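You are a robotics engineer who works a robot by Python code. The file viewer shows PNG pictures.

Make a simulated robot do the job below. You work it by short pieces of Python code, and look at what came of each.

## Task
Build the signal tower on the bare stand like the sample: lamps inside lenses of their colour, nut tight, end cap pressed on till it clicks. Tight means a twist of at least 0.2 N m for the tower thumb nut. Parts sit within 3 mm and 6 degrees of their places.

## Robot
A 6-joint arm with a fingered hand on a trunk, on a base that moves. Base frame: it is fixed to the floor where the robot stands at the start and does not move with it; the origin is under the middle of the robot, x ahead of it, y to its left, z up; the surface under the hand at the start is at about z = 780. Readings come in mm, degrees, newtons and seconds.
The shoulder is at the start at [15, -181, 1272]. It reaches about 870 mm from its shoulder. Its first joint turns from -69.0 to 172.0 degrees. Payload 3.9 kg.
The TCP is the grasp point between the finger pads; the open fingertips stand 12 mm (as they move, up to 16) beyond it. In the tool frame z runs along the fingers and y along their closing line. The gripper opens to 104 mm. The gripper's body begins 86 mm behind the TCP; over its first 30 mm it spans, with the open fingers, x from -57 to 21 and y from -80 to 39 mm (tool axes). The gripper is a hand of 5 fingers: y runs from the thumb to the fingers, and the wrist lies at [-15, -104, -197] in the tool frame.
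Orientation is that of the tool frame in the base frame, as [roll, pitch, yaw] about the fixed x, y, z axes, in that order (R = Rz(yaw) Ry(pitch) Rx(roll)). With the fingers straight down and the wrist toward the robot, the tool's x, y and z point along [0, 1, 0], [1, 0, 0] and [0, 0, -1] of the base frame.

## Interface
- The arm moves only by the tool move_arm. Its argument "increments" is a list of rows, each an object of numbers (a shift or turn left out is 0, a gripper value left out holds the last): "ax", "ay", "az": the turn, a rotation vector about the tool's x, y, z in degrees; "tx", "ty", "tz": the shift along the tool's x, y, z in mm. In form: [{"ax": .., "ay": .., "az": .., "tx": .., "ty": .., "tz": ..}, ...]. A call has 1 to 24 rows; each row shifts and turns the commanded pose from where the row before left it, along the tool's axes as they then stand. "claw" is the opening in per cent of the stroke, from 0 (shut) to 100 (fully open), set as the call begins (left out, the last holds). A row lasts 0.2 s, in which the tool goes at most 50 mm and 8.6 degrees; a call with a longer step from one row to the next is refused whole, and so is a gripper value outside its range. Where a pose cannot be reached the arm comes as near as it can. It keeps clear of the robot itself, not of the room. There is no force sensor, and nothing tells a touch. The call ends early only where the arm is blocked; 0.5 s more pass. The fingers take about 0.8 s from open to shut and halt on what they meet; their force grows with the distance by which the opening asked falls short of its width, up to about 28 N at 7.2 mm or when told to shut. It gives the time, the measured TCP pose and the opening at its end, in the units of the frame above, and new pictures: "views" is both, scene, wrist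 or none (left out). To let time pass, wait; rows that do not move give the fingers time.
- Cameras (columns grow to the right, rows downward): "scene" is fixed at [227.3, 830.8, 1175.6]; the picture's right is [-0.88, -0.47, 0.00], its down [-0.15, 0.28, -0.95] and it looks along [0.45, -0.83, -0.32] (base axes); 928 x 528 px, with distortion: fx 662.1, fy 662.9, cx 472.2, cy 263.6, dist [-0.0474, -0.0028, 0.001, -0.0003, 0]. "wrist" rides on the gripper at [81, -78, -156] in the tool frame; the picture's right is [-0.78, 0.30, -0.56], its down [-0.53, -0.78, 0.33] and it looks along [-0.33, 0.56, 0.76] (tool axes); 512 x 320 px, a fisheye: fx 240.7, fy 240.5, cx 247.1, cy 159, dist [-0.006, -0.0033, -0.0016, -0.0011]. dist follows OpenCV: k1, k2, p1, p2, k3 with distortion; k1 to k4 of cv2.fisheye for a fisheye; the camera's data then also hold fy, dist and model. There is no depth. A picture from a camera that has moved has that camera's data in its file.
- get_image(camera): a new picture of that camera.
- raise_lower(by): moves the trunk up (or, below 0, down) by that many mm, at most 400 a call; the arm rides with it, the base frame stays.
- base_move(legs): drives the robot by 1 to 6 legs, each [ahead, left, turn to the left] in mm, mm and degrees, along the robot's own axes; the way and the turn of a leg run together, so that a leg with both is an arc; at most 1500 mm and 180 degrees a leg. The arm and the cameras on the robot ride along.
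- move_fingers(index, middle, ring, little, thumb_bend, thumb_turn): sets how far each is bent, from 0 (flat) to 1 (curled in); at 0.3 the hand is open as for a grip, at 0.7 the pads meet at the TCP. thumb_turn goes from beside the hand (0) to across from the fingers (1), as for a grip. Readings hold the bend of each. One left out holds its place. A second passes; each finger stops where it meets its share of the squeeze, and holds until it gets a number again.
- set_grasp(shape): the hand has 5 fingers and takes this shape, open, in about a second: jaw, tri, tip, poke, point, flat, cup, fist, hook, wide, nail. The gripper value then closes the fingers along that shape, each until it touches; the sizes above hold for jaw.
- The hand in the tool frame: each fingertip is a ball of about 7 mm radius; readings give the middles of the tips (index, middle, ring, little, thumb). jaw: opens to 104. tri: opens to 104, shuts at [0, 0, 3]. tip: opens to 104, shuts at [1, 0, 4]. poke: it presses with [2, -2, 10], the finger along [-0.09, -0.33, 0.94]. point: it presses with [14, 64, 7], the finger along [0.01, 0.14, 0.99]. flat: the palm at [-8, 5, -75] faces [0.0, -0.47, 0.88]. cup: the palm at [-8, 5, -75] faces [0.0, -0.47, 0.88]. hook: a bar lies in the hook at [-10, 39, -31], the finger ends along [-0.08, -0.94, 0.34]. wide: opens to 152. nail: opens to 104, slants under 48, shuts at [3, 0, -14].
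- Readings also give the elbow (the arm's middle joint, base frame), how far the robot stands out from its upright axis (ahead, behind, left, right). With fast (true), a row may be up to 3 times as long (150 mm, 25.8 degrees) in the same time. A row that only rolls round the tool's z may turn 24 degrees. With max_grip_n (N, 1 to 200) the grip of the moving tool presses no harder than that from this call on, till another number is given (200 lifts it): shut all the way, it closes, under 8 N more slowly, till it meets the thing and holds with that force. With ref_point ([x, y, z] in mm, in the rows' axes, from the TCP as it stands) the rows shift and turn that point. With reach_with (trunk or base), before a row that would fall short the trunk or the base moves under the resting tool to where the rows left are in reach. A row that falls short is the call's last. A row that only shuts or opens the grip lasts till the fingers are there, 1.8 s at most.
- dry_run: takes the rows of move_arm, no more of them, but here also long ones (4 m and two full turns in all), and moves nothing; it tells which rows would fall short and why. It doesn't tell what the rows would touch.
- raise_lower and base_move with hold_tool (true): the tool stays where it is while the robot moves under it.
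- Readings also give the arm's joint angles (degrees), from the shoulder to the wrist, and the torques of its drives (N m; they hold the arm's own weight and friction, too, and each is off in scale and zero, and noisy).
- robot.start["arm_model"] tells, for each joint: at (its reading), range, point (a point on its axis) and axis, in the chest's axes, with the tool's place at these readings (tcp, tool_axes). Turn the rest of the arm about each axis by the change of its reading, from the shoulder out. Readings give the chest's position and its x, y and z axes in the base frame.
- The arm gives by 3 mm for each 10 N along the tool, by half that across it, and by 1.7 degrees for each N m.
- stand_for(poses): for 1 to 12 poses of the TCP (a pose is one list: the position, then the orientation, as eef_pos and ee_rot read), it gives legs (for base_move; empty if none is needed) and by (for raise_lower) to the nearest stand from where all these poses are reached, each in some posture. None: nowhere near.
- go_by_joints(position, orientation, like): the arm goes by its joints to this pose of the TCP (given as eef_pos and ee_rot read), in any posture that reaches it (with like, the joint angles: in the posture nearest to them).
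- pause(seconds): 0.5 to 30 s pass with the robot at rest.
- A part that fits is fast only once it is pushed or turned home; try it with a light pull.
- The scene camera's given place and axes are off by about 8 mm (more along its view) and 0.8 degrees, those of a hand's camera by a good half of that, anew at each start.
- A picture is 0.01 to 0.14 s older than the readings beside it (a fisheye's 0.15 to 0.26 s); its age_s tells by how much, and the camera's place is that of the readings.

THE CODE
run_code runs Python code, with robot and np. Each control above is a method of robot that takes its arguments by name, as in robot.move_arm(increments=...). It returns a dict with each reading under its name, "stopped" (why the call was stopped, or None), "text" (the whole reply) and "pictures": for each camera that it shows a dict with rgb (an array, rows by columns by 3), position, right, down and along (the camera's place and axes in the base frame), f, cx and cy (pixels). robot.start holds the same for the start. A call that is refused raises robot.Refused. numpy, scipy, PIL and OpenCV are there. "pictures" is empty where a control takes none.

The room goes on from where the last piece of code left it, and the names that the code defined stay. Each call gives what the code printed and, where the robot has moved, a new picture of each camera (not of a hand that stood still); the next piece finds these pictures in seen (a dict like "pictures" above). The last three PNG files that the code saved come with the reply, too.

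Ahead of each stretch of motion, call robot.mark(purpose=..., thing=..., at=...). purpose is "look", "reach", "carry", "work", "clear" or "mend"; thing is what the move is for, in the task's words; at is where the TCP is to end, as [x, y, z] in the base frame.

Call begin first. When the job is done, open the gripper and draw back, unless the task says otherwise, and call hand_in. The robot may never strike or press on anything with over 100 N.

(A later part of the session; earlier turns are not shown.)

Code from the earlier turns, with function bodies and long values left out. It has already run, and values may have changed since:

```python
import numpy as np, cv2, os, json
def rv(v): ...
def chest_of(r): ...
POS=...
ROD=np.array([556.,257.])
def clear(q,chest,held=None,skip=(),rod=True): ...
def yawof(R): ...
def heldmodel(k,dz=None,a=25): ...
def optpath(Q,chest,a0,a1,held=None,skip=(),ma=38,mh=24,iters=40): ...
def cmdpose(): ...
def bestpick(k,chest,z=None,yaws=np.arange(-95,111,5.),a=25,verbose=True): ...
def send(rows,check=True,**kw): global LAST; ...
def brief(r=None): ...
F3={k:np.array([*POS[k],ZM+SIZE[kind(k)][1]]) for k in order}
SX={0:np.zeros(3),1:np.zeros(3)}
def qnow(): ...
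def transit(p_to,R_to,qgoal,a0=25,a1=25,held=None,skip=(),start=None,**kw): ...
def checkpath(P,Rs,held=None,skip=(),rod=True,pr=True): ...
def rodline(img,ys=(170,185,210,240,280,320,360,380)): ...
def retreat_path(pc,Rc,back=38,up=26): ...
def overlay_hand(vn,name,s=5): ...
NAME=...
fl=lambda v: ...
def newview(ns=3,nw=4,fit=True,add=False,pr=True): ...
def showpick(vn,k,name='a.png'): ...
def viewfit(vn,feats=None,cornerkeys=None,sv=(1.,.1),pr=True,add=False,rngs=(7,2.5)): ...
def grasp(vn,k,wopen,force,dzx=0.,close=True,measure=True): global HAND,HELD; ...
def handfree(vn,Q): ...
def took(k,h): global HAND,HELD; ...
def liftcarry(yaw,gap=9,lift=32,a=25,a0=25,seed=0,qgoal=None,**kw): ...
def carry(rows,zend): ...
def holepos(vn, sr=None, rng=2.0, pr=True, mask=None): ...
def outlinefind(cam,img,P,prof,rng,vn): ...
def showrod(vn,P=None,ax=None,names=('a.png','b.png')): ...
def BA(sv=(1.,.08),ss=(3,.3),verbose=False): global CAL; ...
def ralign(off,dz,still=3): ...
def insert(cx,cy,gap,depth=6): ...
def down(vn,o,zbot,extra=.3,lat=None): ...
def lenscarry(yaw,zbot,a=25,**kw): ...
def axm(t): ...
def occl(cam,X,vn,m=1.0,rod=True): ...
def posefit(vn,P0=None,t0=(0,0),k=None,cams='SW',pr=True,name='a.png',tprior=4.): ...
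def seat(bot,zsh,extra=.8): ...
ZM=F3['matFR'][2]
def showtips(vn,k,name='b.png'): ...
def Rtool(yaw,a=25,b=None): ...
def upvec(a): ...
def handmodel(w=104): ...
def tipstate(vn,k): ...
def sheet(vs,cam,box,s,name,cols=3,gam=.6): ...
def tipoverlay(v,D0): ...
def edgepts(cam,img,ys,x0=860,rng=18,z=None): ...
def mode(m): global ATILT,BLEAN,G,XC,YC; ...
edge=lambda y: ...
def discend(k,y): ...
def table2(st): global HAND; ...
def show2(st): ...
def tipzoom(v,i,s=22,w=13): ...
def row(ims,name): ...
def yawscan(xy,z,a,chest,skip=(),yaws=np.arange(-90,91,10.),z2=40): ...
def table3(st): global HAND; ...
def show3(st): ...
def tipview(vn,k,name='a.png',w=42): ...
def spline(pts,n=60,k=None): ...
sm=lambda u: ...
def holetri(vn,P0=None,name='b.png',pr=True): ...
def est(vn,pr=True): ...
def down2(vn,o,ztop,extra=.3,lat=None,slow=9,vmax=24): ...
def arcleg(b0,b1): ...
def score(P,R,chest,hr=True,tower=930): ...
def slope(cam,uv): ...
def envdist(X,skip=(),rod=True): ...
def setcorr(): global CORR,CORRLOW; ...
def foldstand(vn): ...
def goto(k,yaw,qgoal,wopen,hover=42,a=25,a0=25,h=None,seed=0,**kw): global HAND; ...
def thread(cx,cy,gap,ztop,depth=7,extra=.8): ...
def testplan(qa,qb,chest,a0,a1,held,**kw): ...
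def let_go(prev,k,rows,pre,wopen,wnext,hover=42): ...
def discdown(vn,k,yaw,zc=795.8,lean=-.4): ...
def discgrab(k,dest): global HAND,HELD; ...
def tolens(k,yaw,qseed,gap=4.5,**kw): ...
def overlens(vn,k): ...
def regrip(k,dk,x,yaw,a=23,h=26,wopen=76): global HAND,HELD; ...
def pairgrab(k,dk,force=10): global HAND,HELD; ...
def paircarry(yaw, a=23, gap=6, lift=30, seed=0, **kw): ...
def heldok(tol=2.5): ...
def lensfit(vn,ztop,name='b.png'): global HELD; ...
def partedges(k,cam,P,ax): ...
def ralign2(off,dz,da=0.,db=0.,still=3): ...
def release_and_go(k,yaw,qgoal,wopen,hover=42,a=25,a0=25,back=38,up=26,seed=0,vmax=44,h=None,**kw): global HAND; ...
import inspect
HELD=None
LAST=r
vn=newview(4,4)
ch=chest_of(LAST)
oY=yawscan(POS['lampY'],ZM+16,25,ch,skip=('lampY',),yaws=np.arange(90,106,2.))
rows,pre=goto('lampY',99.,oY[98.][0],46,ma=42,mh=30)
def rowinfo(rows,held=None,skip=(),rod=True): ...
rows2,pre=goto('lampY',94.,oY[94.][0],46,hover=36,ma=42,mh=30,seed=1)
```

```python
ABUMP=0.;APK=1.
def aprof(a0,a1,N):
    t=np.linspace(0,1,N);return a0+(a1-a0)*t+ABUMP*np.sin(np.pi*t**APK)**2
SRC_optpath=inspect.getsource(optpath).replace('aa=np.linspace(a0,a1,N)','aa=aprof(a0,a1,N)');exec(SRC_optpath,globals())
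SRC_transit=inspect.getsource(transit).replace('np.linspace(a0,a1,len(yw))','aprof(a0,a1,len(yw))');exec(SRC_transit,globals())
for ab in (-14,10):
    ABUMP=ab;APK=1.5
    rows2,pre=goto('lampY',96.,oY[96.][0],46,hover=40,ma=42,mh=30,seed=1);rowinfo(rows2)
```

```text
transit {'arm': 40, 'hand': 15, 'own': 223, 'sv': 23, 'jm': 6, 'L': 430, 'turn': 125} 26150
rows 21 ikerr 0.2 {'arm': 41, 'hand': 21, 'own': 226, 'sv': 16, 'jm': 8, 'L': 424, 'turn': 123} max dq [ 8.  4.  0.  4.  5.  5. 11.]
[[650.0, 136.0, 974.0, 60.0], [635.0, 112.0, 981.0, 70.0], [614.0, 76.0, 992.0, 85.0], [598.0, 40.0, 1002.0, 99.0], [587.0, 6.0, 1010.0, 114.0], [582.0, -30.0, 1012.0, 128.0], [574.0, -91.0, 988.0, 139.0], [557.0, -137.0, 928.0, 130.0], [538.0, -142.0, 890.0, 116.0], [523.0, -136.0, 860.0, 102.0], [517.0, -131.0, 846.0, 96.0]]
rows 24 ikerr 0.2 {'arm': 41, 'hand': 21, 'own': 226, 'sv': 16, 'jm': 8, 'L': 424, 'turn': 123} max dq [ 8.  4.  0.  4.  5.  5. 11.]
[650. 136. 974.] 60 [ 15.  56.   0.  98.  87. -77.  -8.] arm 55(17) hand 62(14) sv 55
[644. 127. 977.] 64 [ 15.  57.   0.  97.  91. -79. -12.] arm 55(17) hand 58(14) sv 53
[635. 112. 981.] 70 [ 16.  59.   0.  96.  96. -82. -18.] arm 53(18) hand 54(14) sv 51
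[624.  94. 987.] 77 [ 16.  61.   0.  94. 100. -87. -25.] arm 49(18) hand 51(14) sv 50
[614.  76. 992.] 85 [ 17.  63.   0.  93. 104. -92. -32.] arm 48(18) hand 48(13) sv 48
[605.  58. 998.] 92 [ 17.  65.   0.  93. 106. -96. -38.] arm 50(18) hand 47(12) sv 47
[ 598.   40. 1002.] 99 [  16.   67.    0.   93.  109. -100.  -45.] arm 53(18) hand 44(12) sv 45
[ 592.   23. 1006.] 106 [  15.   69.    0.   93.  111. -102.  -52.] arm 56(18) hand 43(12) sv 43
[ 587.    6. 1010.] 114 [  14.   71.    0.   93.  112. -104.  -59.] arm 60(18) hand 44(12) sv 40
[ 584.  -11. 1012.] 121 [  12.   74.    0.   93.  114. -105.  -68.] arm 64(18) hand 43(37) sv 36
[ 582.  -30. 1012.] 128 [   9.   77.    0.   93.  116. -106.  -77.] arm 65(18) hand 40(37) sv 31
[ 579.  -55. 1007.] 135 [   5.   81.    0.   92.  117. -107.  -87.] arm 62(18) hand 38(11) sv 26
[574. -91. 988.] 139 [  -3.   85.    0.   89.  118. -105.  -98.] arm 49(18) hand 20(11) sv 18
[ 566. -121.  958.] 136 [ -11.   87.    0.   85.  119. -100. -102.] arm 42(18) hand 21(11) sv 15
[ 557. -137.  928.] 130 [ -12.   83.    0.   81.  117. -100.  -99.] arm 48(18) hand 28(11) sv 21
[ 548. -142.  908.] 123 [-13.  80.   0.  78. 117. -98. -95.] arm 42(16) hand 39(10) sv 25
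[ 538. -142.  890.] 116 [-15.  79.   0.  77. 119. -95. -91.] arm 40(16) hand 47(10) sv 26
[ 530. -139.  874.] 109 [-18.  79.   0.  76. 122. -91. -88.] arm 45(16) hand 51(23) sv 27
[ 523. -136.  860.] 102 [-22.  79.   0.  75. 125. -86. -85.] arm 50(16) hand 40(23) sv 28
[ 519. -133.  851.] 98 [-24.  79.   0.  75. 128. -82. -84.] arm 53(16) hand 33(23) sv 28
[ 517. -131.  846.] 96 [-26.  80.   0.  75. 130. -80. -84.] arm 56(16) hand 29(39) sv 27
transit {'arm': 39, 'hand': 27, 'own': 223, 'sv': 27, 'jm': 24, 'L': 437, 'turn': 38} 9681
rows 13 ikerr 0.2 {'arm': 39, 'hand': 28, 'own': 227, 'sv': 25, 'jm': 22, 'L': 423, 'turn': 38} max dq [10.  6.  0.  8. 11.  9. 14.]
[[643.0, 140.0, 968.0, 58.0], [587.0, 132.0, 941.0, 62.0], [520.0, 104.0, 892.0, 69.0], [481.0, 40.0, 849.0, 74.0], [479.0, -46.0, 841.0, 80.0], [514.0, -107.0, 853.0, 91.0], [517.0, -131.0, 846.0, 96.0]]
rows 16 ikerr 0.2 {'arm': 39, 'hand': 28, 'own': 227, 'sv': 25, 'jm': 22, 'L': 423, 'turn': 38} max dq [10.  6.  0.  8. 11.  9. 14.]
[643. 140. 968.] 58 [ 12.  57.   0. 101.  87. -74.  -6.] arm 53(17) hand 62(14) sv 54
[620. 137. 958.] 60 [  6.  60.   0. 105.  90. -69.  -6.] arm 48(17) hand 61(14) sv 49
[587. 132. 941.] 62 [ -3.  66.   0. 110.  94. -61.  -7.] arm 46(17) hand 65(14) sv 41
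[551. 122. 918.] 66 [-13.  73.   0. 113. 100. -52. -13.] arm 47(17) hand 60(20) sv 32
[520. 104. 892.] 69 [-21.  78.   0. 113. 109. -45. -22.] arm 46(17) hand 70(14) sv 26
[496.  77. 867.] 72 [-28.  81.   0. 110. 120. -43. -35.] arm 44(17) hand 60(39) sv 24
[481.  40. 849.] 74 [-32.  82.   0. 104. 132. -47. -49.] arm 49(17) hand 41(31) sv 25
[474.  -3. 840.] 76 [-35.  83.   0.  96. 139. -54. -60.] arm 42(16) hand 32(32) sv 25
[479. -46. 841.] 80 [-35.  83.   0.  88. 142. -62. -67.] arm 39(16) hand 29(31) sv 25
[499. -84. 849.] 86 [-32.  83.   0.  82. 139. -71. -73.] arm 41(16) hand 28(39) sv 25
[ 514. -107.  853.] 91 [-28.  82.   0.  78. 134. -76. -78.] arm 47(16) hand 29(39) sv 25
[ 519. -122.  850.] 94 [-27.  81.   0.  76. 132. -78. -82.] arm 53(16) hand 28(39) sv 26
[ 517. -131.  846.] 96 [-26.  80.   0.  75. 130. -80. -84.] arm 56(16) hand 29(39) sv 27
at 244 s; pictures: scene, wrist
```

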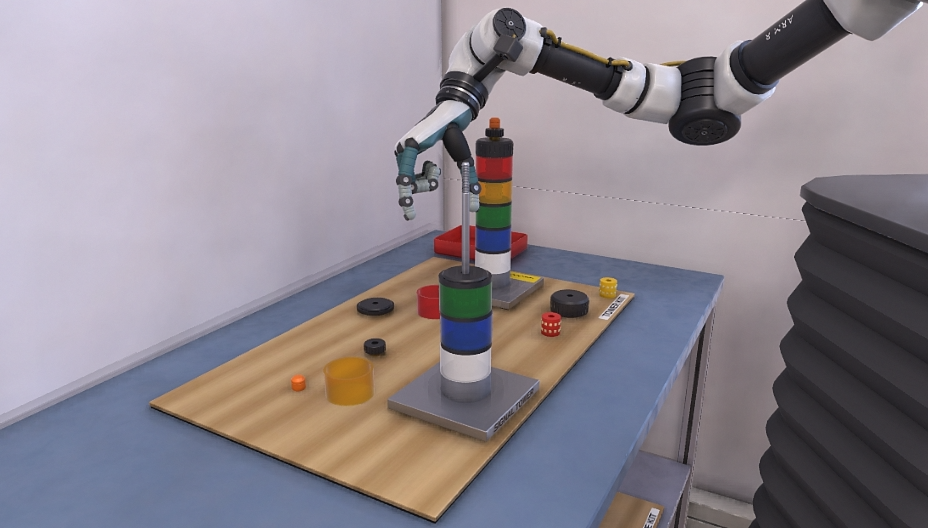

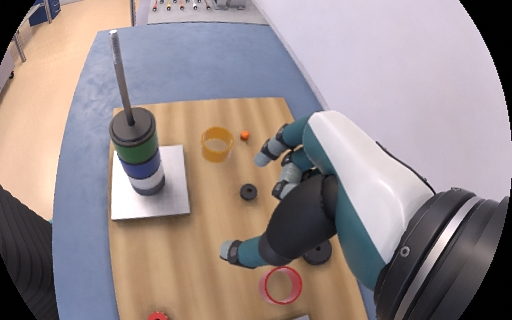

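```python
assert robot.dry_run(increments=rows2)['text'].startswith('every row')
robot.mark(purpose='reach',thing=NAME['lampY'],at=fl(pre-[0,0,40]))
send(rows2,check=False,claw=44/1.04);brief();vn=newview();showpick(vn,'lampY')
```

```text
t 247.6 p [ 517.4 -131.1  845.6] yaw 95.9 up [ 0.42  0.   -0.91] w 43.6 tips [0.4, 29.1, 4.0] [0.6, -30.0, 2.7] q [-26.7, 80.0, 0.0, 75.8, 130.3, -79.0, -83.6] tq [3.56, 16.24, -0.74, -0.02, 0.23, -0.36, -0.02]
v95 VX [ 1.95  0.12  0.55  0.04 -0.06 -0.03] lensY(0.1,0.2) nut(0.0,0.1) lampY(-0.0,0.0) stc1(0.0,0.0) stc3(-0.1,-0.1) stc4(-0.3,0.0) matFR(0.0,-0.3) matFL(-0.2,-0.1) matBL(-0.1,-0.2)
at 248 s; pictures: scene, wrist, a.png
```

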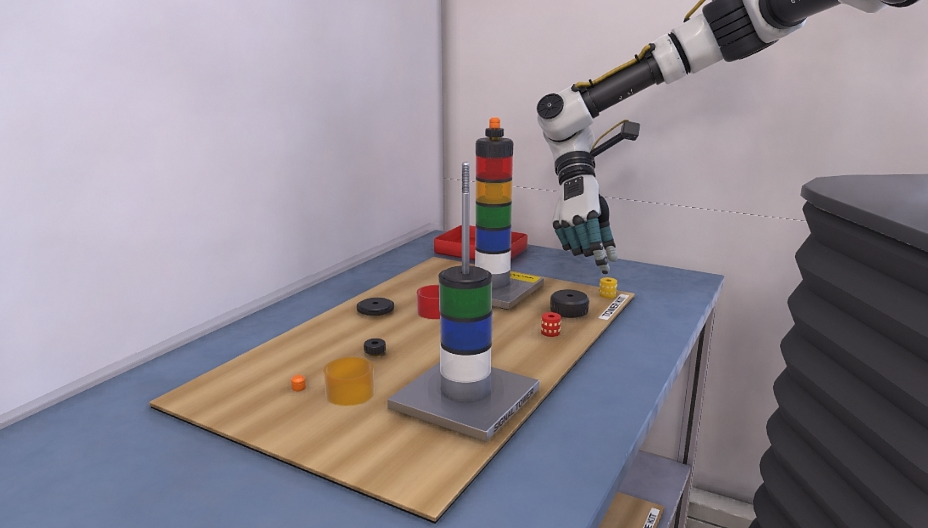

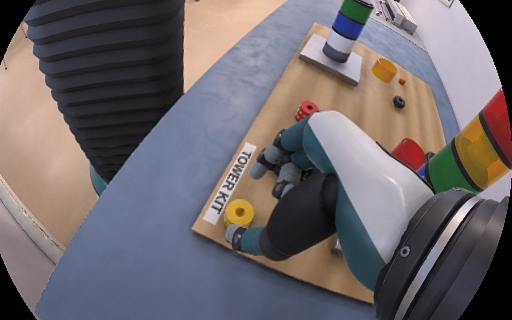

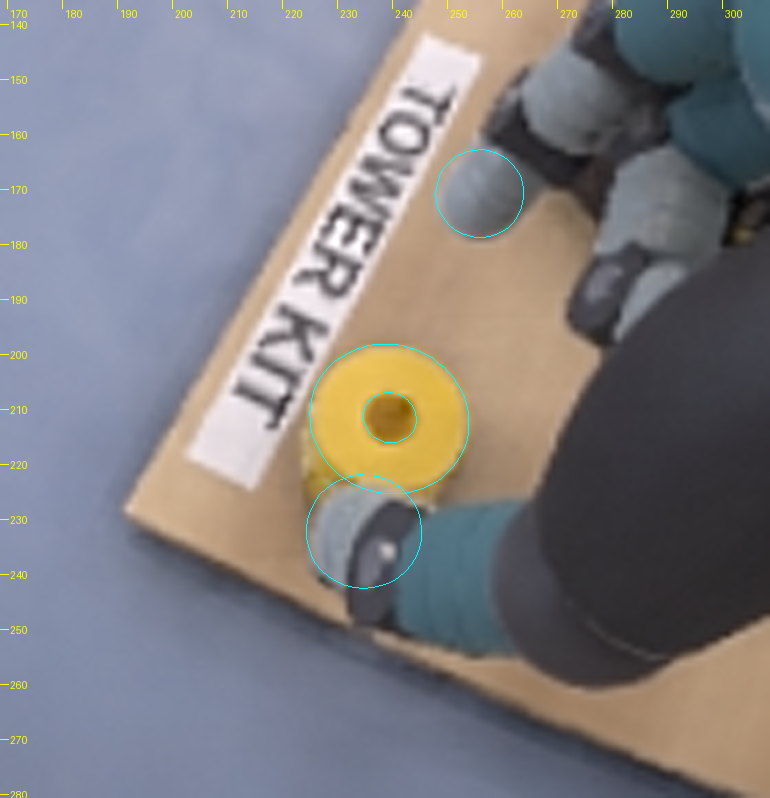

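```python
grasp(vn,'lampY',44,8);vn=took('lampY',26)
ABUMP=10;APK=.55
rows,_=liftcarry(55,gap=9,lift=30,mh=26,ma=42);rowinfo(rows,heldmodel('lampY'))
```

```text
seen-fit [-0.08 -0.04  0.  ]
down [ -1.2    0.53 -39.31]
rows 4 ikerr 0.0 {'arm': 53, 'hand': 9, 'own': 252, 'sv': 31, 'jm': 29, 'L': 33, 'turn': 0} max dq [3. 4. 0. 2. 5. 2. 1.]
t 250.9 p [ 516.  -132.   807.9] yaw 95.8 up [ 0.42  0.   -0.91] w 20.1 tips [0.3, 16.0, 3.5] [-0.1, -19.0, 2.9] q [-16.4, 68.6, 0.0, 70.7, 116.3, -85.4, -82.0] tq [3.69, 16.71, -0.97, 1.65, 0.16, -0.37, 0.09]
v96 VX [ 1.15 -2.4  -0.11 -0.02 -0.03 -0.02] lensY(0.1,0.2) nut(-0.2,-0.2) lampR(0.1,0.1) stc1(0.1,0.1) stc3(-0.1,-0.2) stc4(-0.1,0.1) matFR(-0.1,-0.3) matFL(0.0,0.0) matBL(0.1,-0.1)
held {'k': 'lampY', 'top': array([ 3.4 , -1.36, -4.06]), 'h': 26, 'uv': array([248.  , 196.93]), 'vn': 'v96'} moved by [ 0.53 -2.1   0.  ] pinch over mat 17.666476287790374
transit {'arm': 39, 'hand': 6, 'own': 178, 'sv': 28, 'jm': 18, 'L': 536, 'turn': 41} 12684
rows 16 ikerr 0.2 {'arm': 39, 'hand': 6, 'own': 178, 'sv': 28, 'jm': 18, 'L': 551, 'turn': 41} max dq [ 9. 11.  0.  7. 11. 10. 11.]
rows 11 ikerr 0.2 {'arm': 39, 'hand': 18, 'own': 214, 'sv': 28, 'jm': 19, 'L': 428, 'turn': 29} max dq [ 9. 11.  0.  7. 11. 10. 11.]
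[[516.0, -131.0, 818.0, 96.0], [495.0, -105.0, 836.0, 93.0], [457.0, -29.0, 841.0, 87.0], [456.0, 51.0, 874.0, 84.0], [479.0, 113.0, 931.0, 81.0], [506.0, 160.0, 999.0, 76.0], [532.0, 204.0, 1071.0, 67.0], [553.0, 248.0, 1088.0, 57.0]]
rows 19 ikerr 0.2 {'arm': 39, 'hand': 7, 'own': 178, 'sv': 28, 'jm': 18, 'L': 551, 'turn': 41} max dq [ 9. 11.  0.  7. 11. 10. 11.]
[ 516. -131.  818.] 96 [-18.  71.   0.  72. 118. -85. -82.] arm 53(16) hand 9(43) sv 37
[ 514. -129.  837.] 96 [-23.  77.   0.  75. 126. -81. -82.] arm 54(16) hand 28(45) sv 31
[ 495. -105.  836.] 93 [-28.  78.   0.  80. 130. -77. -77.] arm 44(16) hand 27(45) sv 30
[472. -70. 836.] 90 [-32.  80.   0.  87. 133. -70. -71.] arm 39(16) hand 27(45) sv 29
[457. -29. 841.] 87 [-33.  81.   0.  94. 134. -64. -64.] arm 40(16) hand 31(45) sv 28
[452.  12. 854.] 85 [-31.  81.   0. 101. 131. -60. -55.] arm 47(17) hand 44(31) sv 27
[456.  51. 874.] 84 [-27.  80.   0. 107. 127. -58. -46.] arm 40(17) hand 64(45) sv 27
[466.  84. 900.] 82 [-21.  79.   0. 112. 122. -57. -36.] arm 45(17) hand 80(14) sv 27
[479. 113. 931.] 81 [-15.  78.   0. 115. 117. -58. -26.] arm 61(17) hand 79(25) sv 27
[493. 138. 964.] 79 [ -9.  76.   0. 118. 112. -61. -17.] arm 84(17) hand 65(25) sv 28
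[506. 160. 999.] 76 [ -1.  73.   0. 121. 107. -65.  -7.] arm 115(17) hand 50(24) sv 30
[ 519.  181. 1036.] 72 [  7.  68.   0. 123. 101. -70.   3.] arm 129(7) hand 29(25) sv 33
[ 532.  204. 1071.] 67 [ 16.  61.   0. 124.  93. -79.  14.] arm 156(7) hand 27(22) sv 39
[ 545.  229. 1090.] 61 [ 23.  50.   0. 125.  83. -89.  23.] arm 173(8) hand 19(43) sv 48
[ 553.  248. 1088.] 57 [ 26.  42.   0. 124.  74. -95.  26.] arm 164(18) hand 10(43) sv 54
[ 557.  257. 1085.] 55 [ 27.  38.   0. 124.  70. -97.  26.] arm 157(18) hand 7(40) sv 57
at 251 s; pictures: scene, wrist, a.png
```

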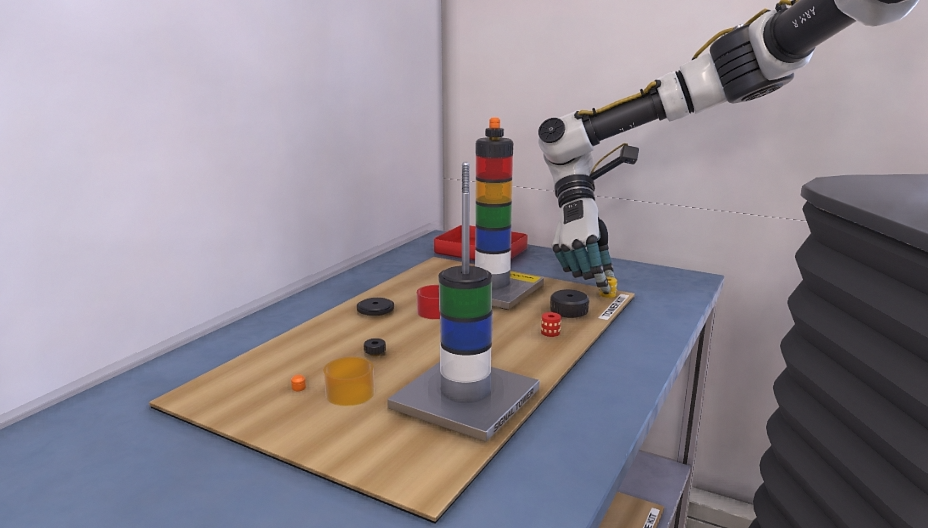

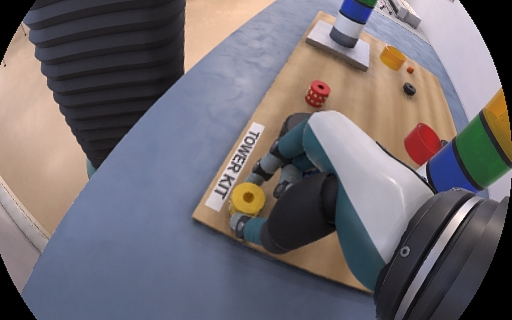

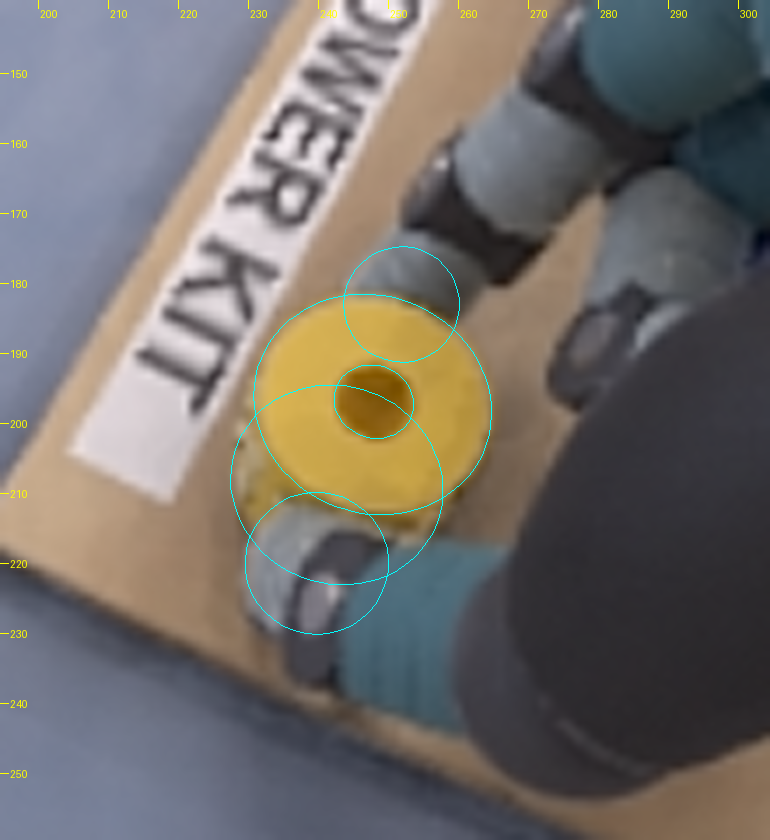

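```python
carry(rows,958);vn=newview(4,4);heldok();Q=est(vn);o=Q-F3['rodtop'];print('OFFSET',o[:2],'gap %.1f'%(o[2]-HELD['h']));x,bot=posefit(vn,P0=Q)
ABUMP=0
```

```text
t 255.4 p [ 556.5  254.7 1084.9] yaw 55.2 up [ 0.42 -0.   -0.91] w 19.6 tips [0.7, 15.2, 3.9] [-0.1, -19.0, 2.9] q [25.9, 39.2, 0.0, 124.8, 70.5, -95.9, 26.9] tq [10.94, 7.83, -0.86, 4.25, -0.29, 0.77, -0.03]
v97 VX [ 0.49 -0.29 -0.18 -0.02 -0.02 -0.01] nut(0.1,-0.2) stc1(-0.2,0.2) stc3(-0.2,0.0) stc4(-0.2,0.0) matFL(0.2,0.0)
in hand [ 0.2  -0.55] 27.752123708171016 19.6
v97 hole-rod [-0.24 -2.39 35.04] res [ 0.45 -0.43  0.7   0.31] uv [248.2  196.38] [466.1  125.96] tool [ 3.54 -0.73 -4.83]
OFFSET [-0.24 -2.39] gap 9.0
v97 top-rod [-0.62 -3.13] z 1090.9 bottom-rod [-0.96 -2.45] z 1064.9 tilt [1.5  0.74] tool [ 3.86 -1.56 -5.78] score 21.61
at 255 s; pictures: scene, wrist, b.png, a.png
```

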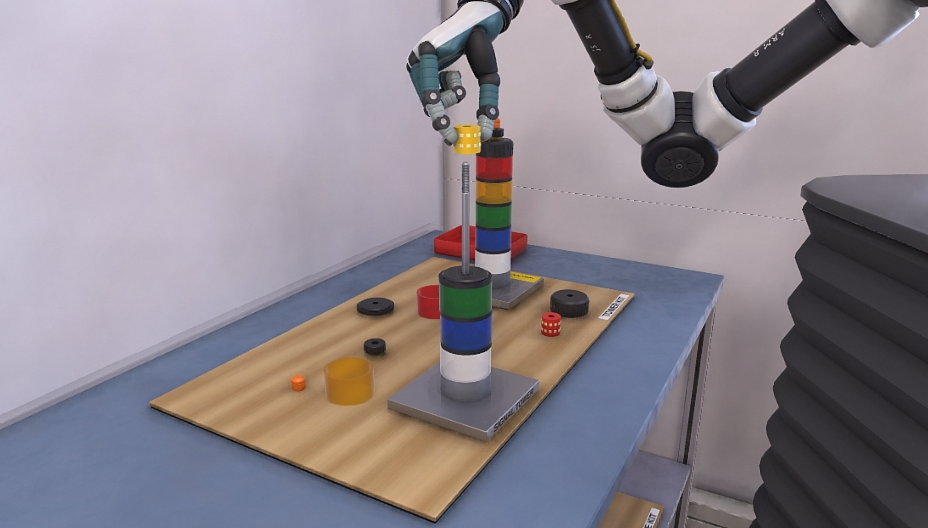

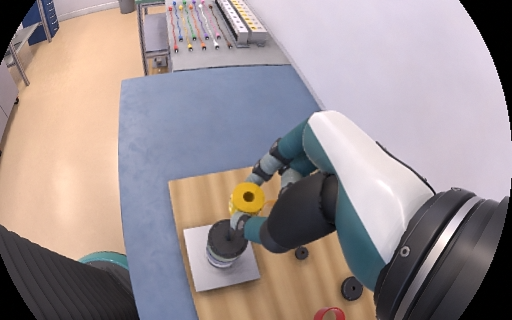

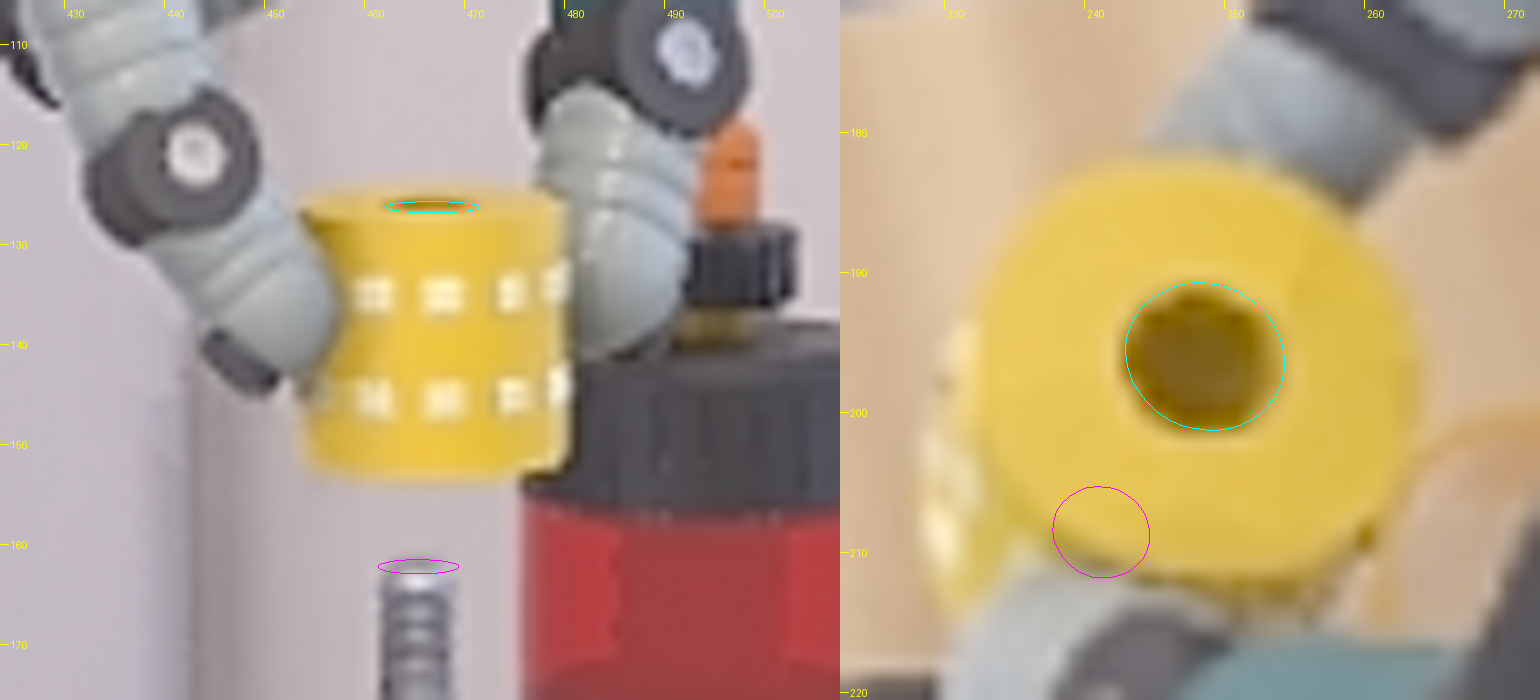

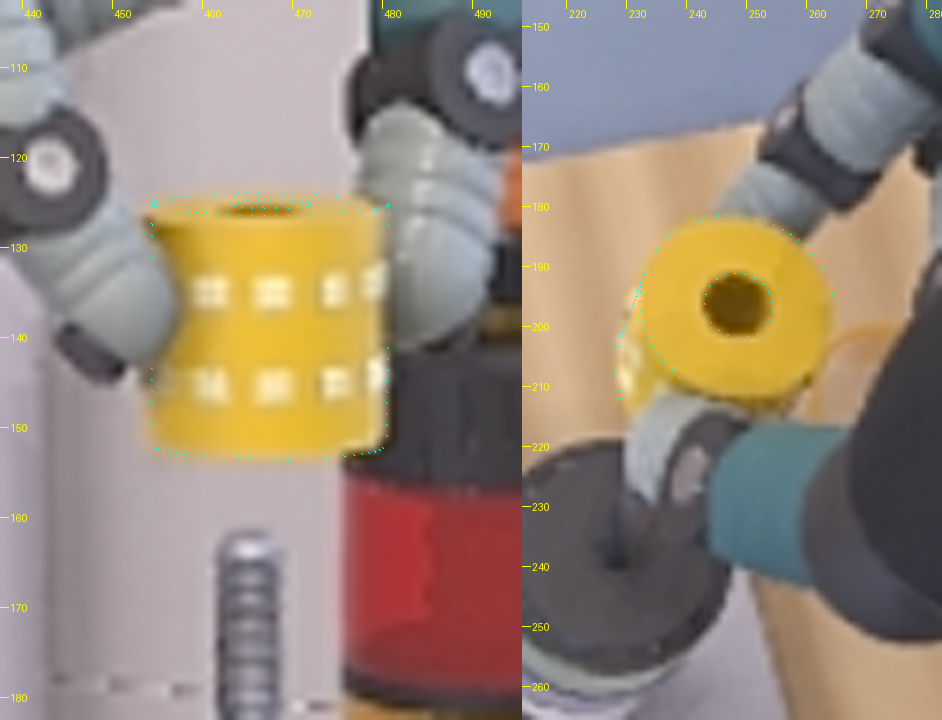

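```python
vn,o=ralign2([-.65,-2.0],-6.5);x,bot=posefit(vn,P0=F3['rodtop']+o)
```

```text
v98 VX [ 0.07 -0.47 -0.03 -0.03  0.   -0.02] nut(0.0,-0.1) stc1(-0.1,0.0) stc3(-0.0,0.0) stc4(-0.0,0.0) matFL(0.0,0.1)
v98 hole-rod [ 1.31  0.98 27.75] res [ 0.03 -0.03  0.05  0.02] uv [248.2  196.38] [463.7  134.04] tool [ 3.52 -0.97 -4.35]
OFFSET [1.31 0.98] gap 1.8 cmd-true [0.45 1.01 0.55]
v98 top-rod [1.41 0.65] z 1083.3 bottom-rod [0.4  0.68] z 1057.3 tilt [0.07 2.22] tool [ 3.54 -1.18 -5.03] score 21.42
at 257 s; pictures: scene, wrist, b.png, a.png
```

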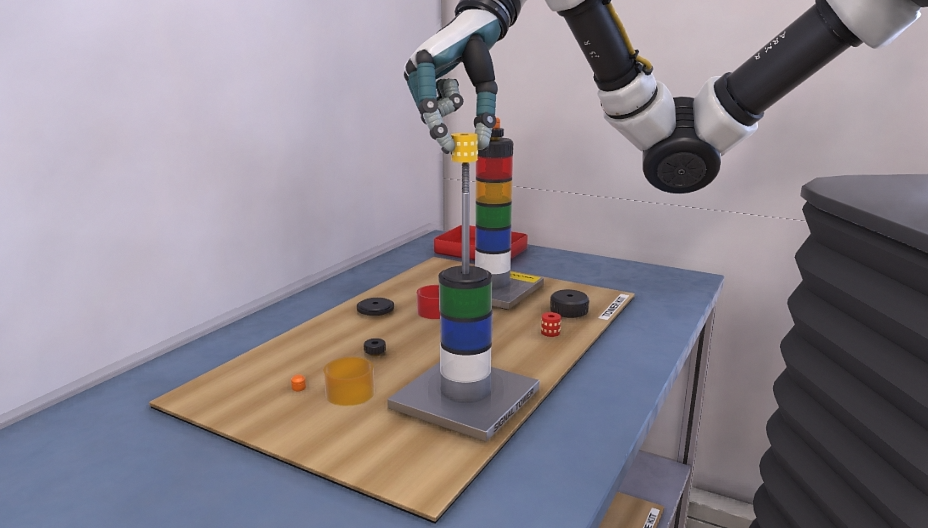

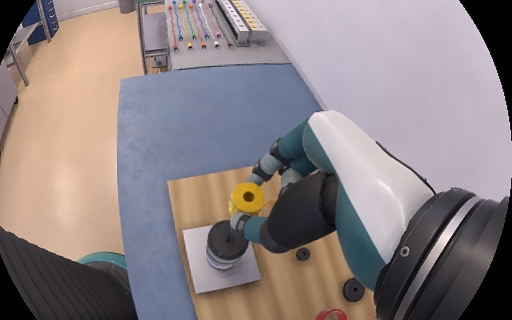

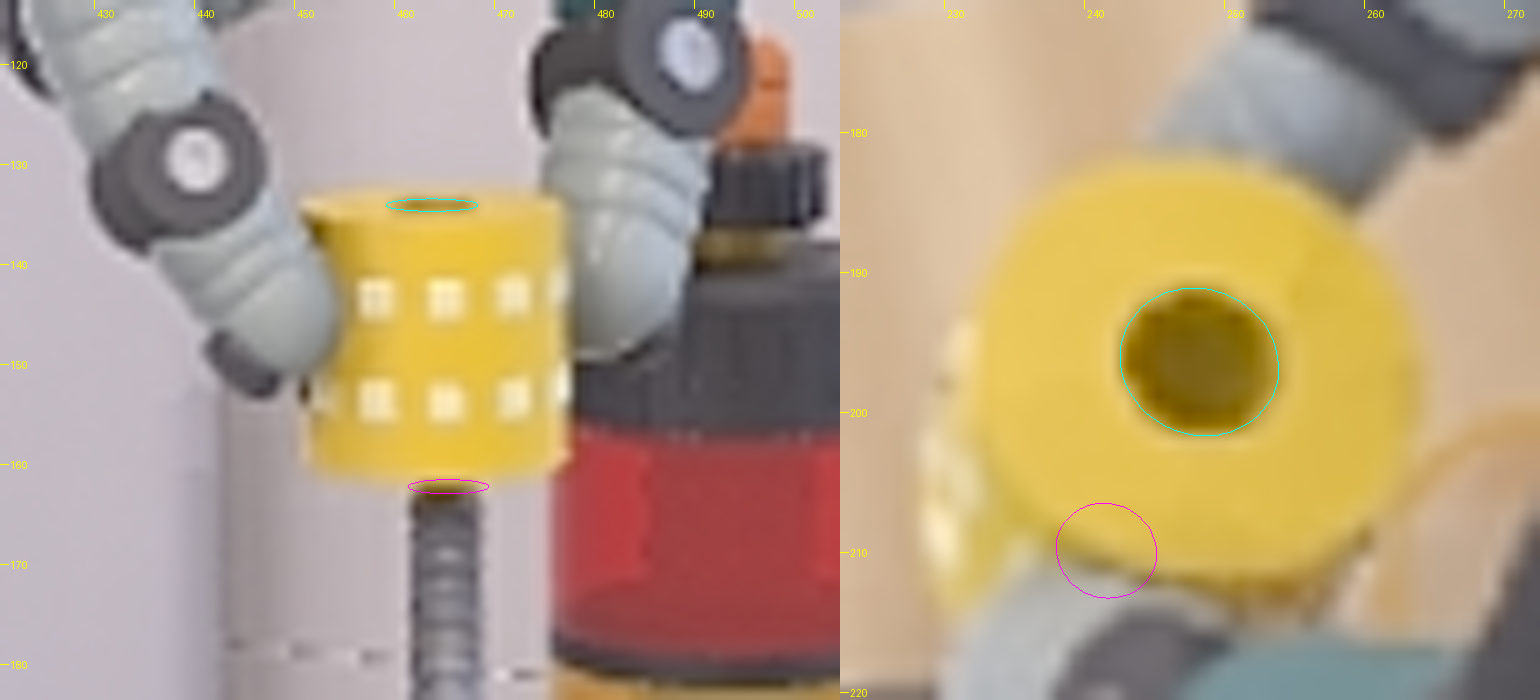

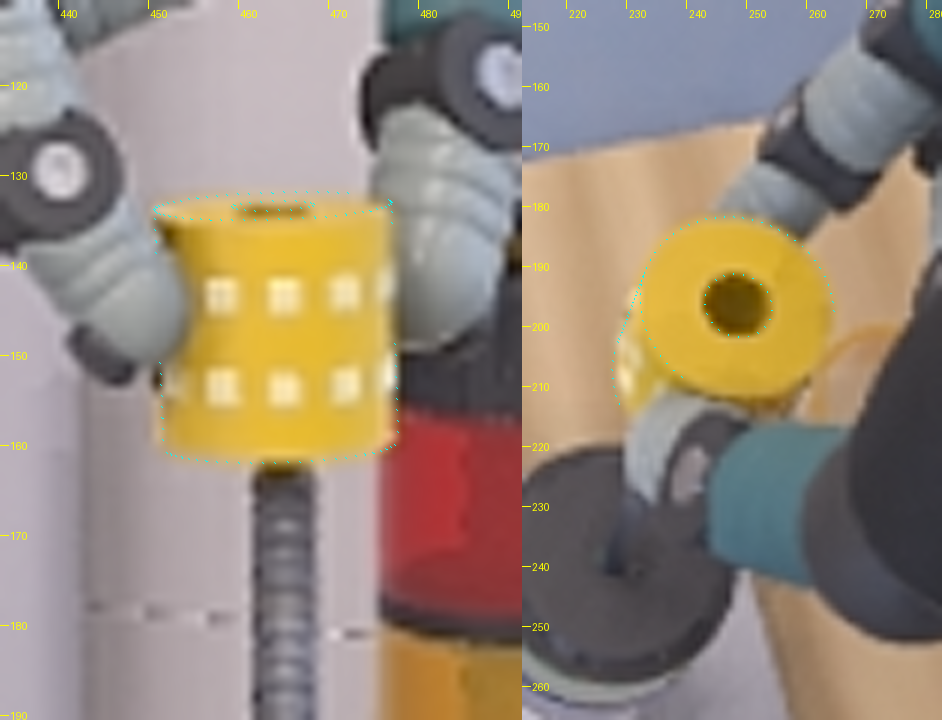

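```python
vn,ok=thread(-.35,-.35,2.0,965.6)
```

```text
v99 VX [ 0.2  -0.65  0.07 -0.04 -0.01 -0.03] nut(-0.1,-0.3) stc1(0.0,0.1) stc3(-0.1,0.1) stc4(-0.1,0.0) matFL(0.1,0.0)
v99 hole-rod [ 1.27  0.82 19.05] res [ 0.14 -0.13  0.22  0.1 ] uv [248.25 196.38] [463.65 142.87] tool [ 3.39 -0.78 -4.29]
OFFSET [1.27 0.82] gap -7.0 hand sank 8.6 cmd-true [0.27 0.88 0.2 ]
t 258.0 p [ 556.8  256.8 1067.5] yaw 55.2 up [ 0.42 -0.   -0.91] w 19.6 tips [0.7, 15.2, 3.9] [-0.1, -19.0, 2.9] q [24.3, 37.3, 0.0, 124.0, 68.2, -95.4, 24.8] tq [11.03, 7.25, -1.11, 4.26, -0.33, 0.83, 0.03]
shift in hand [-0.01  0.58 -0.22]
NOT CONTINUED
at 258 s; pictures: scene, wrist, b.png, a.png
```

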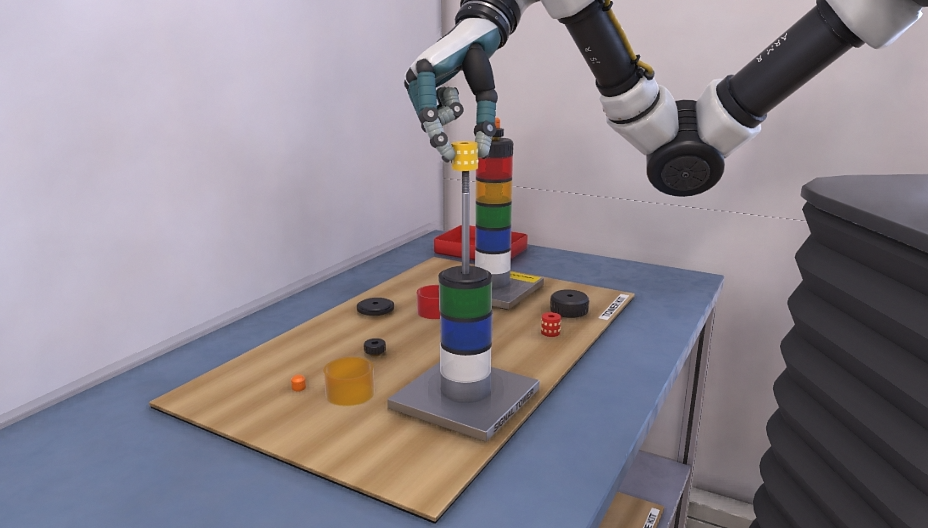

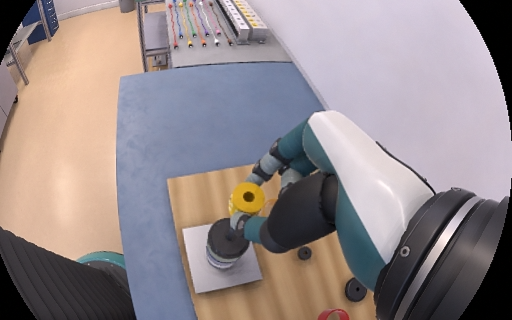

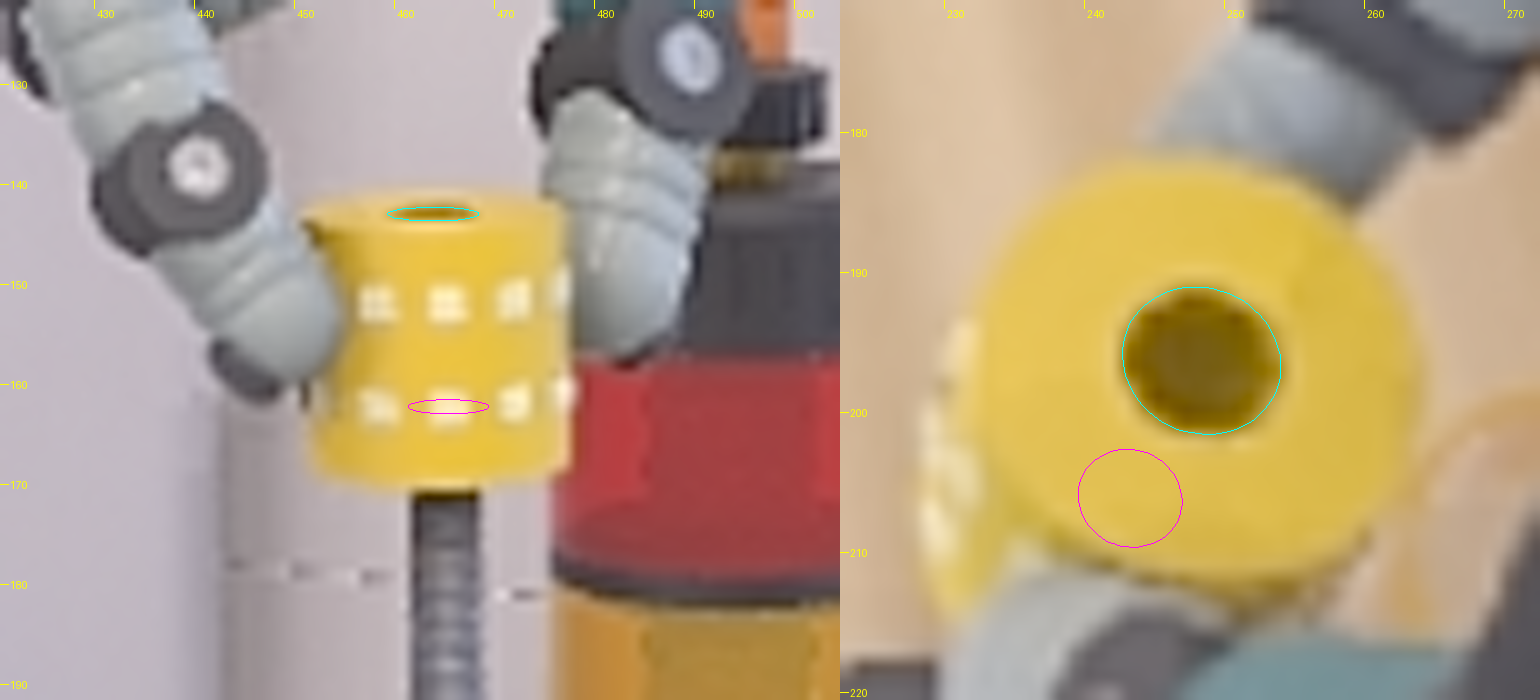

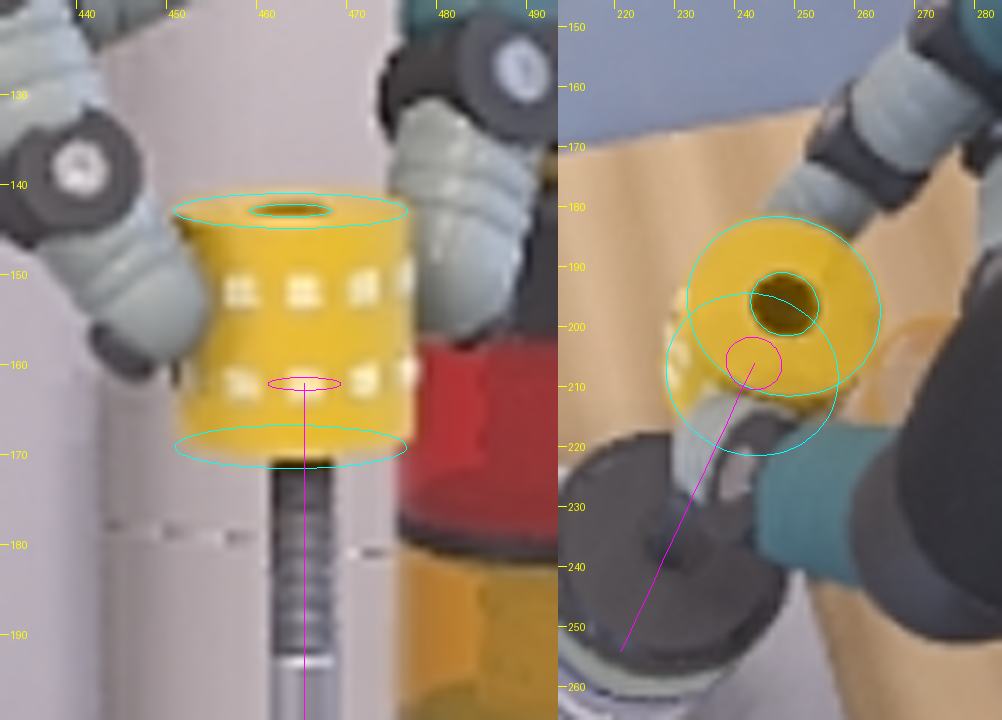

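```python
o=est(vn,pr=False)-F3['rodtop']
vn=down2(vn,o,965.6,extra=.8,lat=np.array([-.9,-.6]))
```

```text
v99 hole-rod [ 1.27  0.82 19.05] res [ 0.14 -0.13  0.22  0.1 ] uv [248.25 196.38] [463.65 142.87] tool [ 3.39 -0.78 -4.29]
rows 10 ikerr 0.2 {'arm': 72, 'hand': 148, 'own': 136, 'sv': 58, 'jm': 20, 'L': 102, 'turn': 0} max dq [2. 1. 0. 1. 2. 2. 2.]
t 260.7 p [556.2 258.7 959.4] yaw 55.2 up [ 0.42 -0.   -0.91] w 18.8 tips [0.7, 15.2, 3.9] [-0.1, -19.0, 2.9] q [12.7, 30.1, 0.0, 118.2, 58.3, -86.9, 11.9] tq [10.21, 5.25, -1.15, 6.18, -0.01, 0.8, 0.1]
v100 VX [ 0.54 -0.8  -0.3  -0.04 -0.03  0.  ] stc1(0.2,0.1) stc3(-0.2,-0.4) stc4(-0.2,-0.1) matFL(0.0,0.1)
top of part by hand [ -0.11   1.5  964.69] should be 965.6 cmd-true [ 0.32 -0.78  0.12] rod [np.float64(0.85), np.float64(-0.25), np.float64(0.0)]
at 261 s; pictures: scene, wrist, b.png, a.png
```

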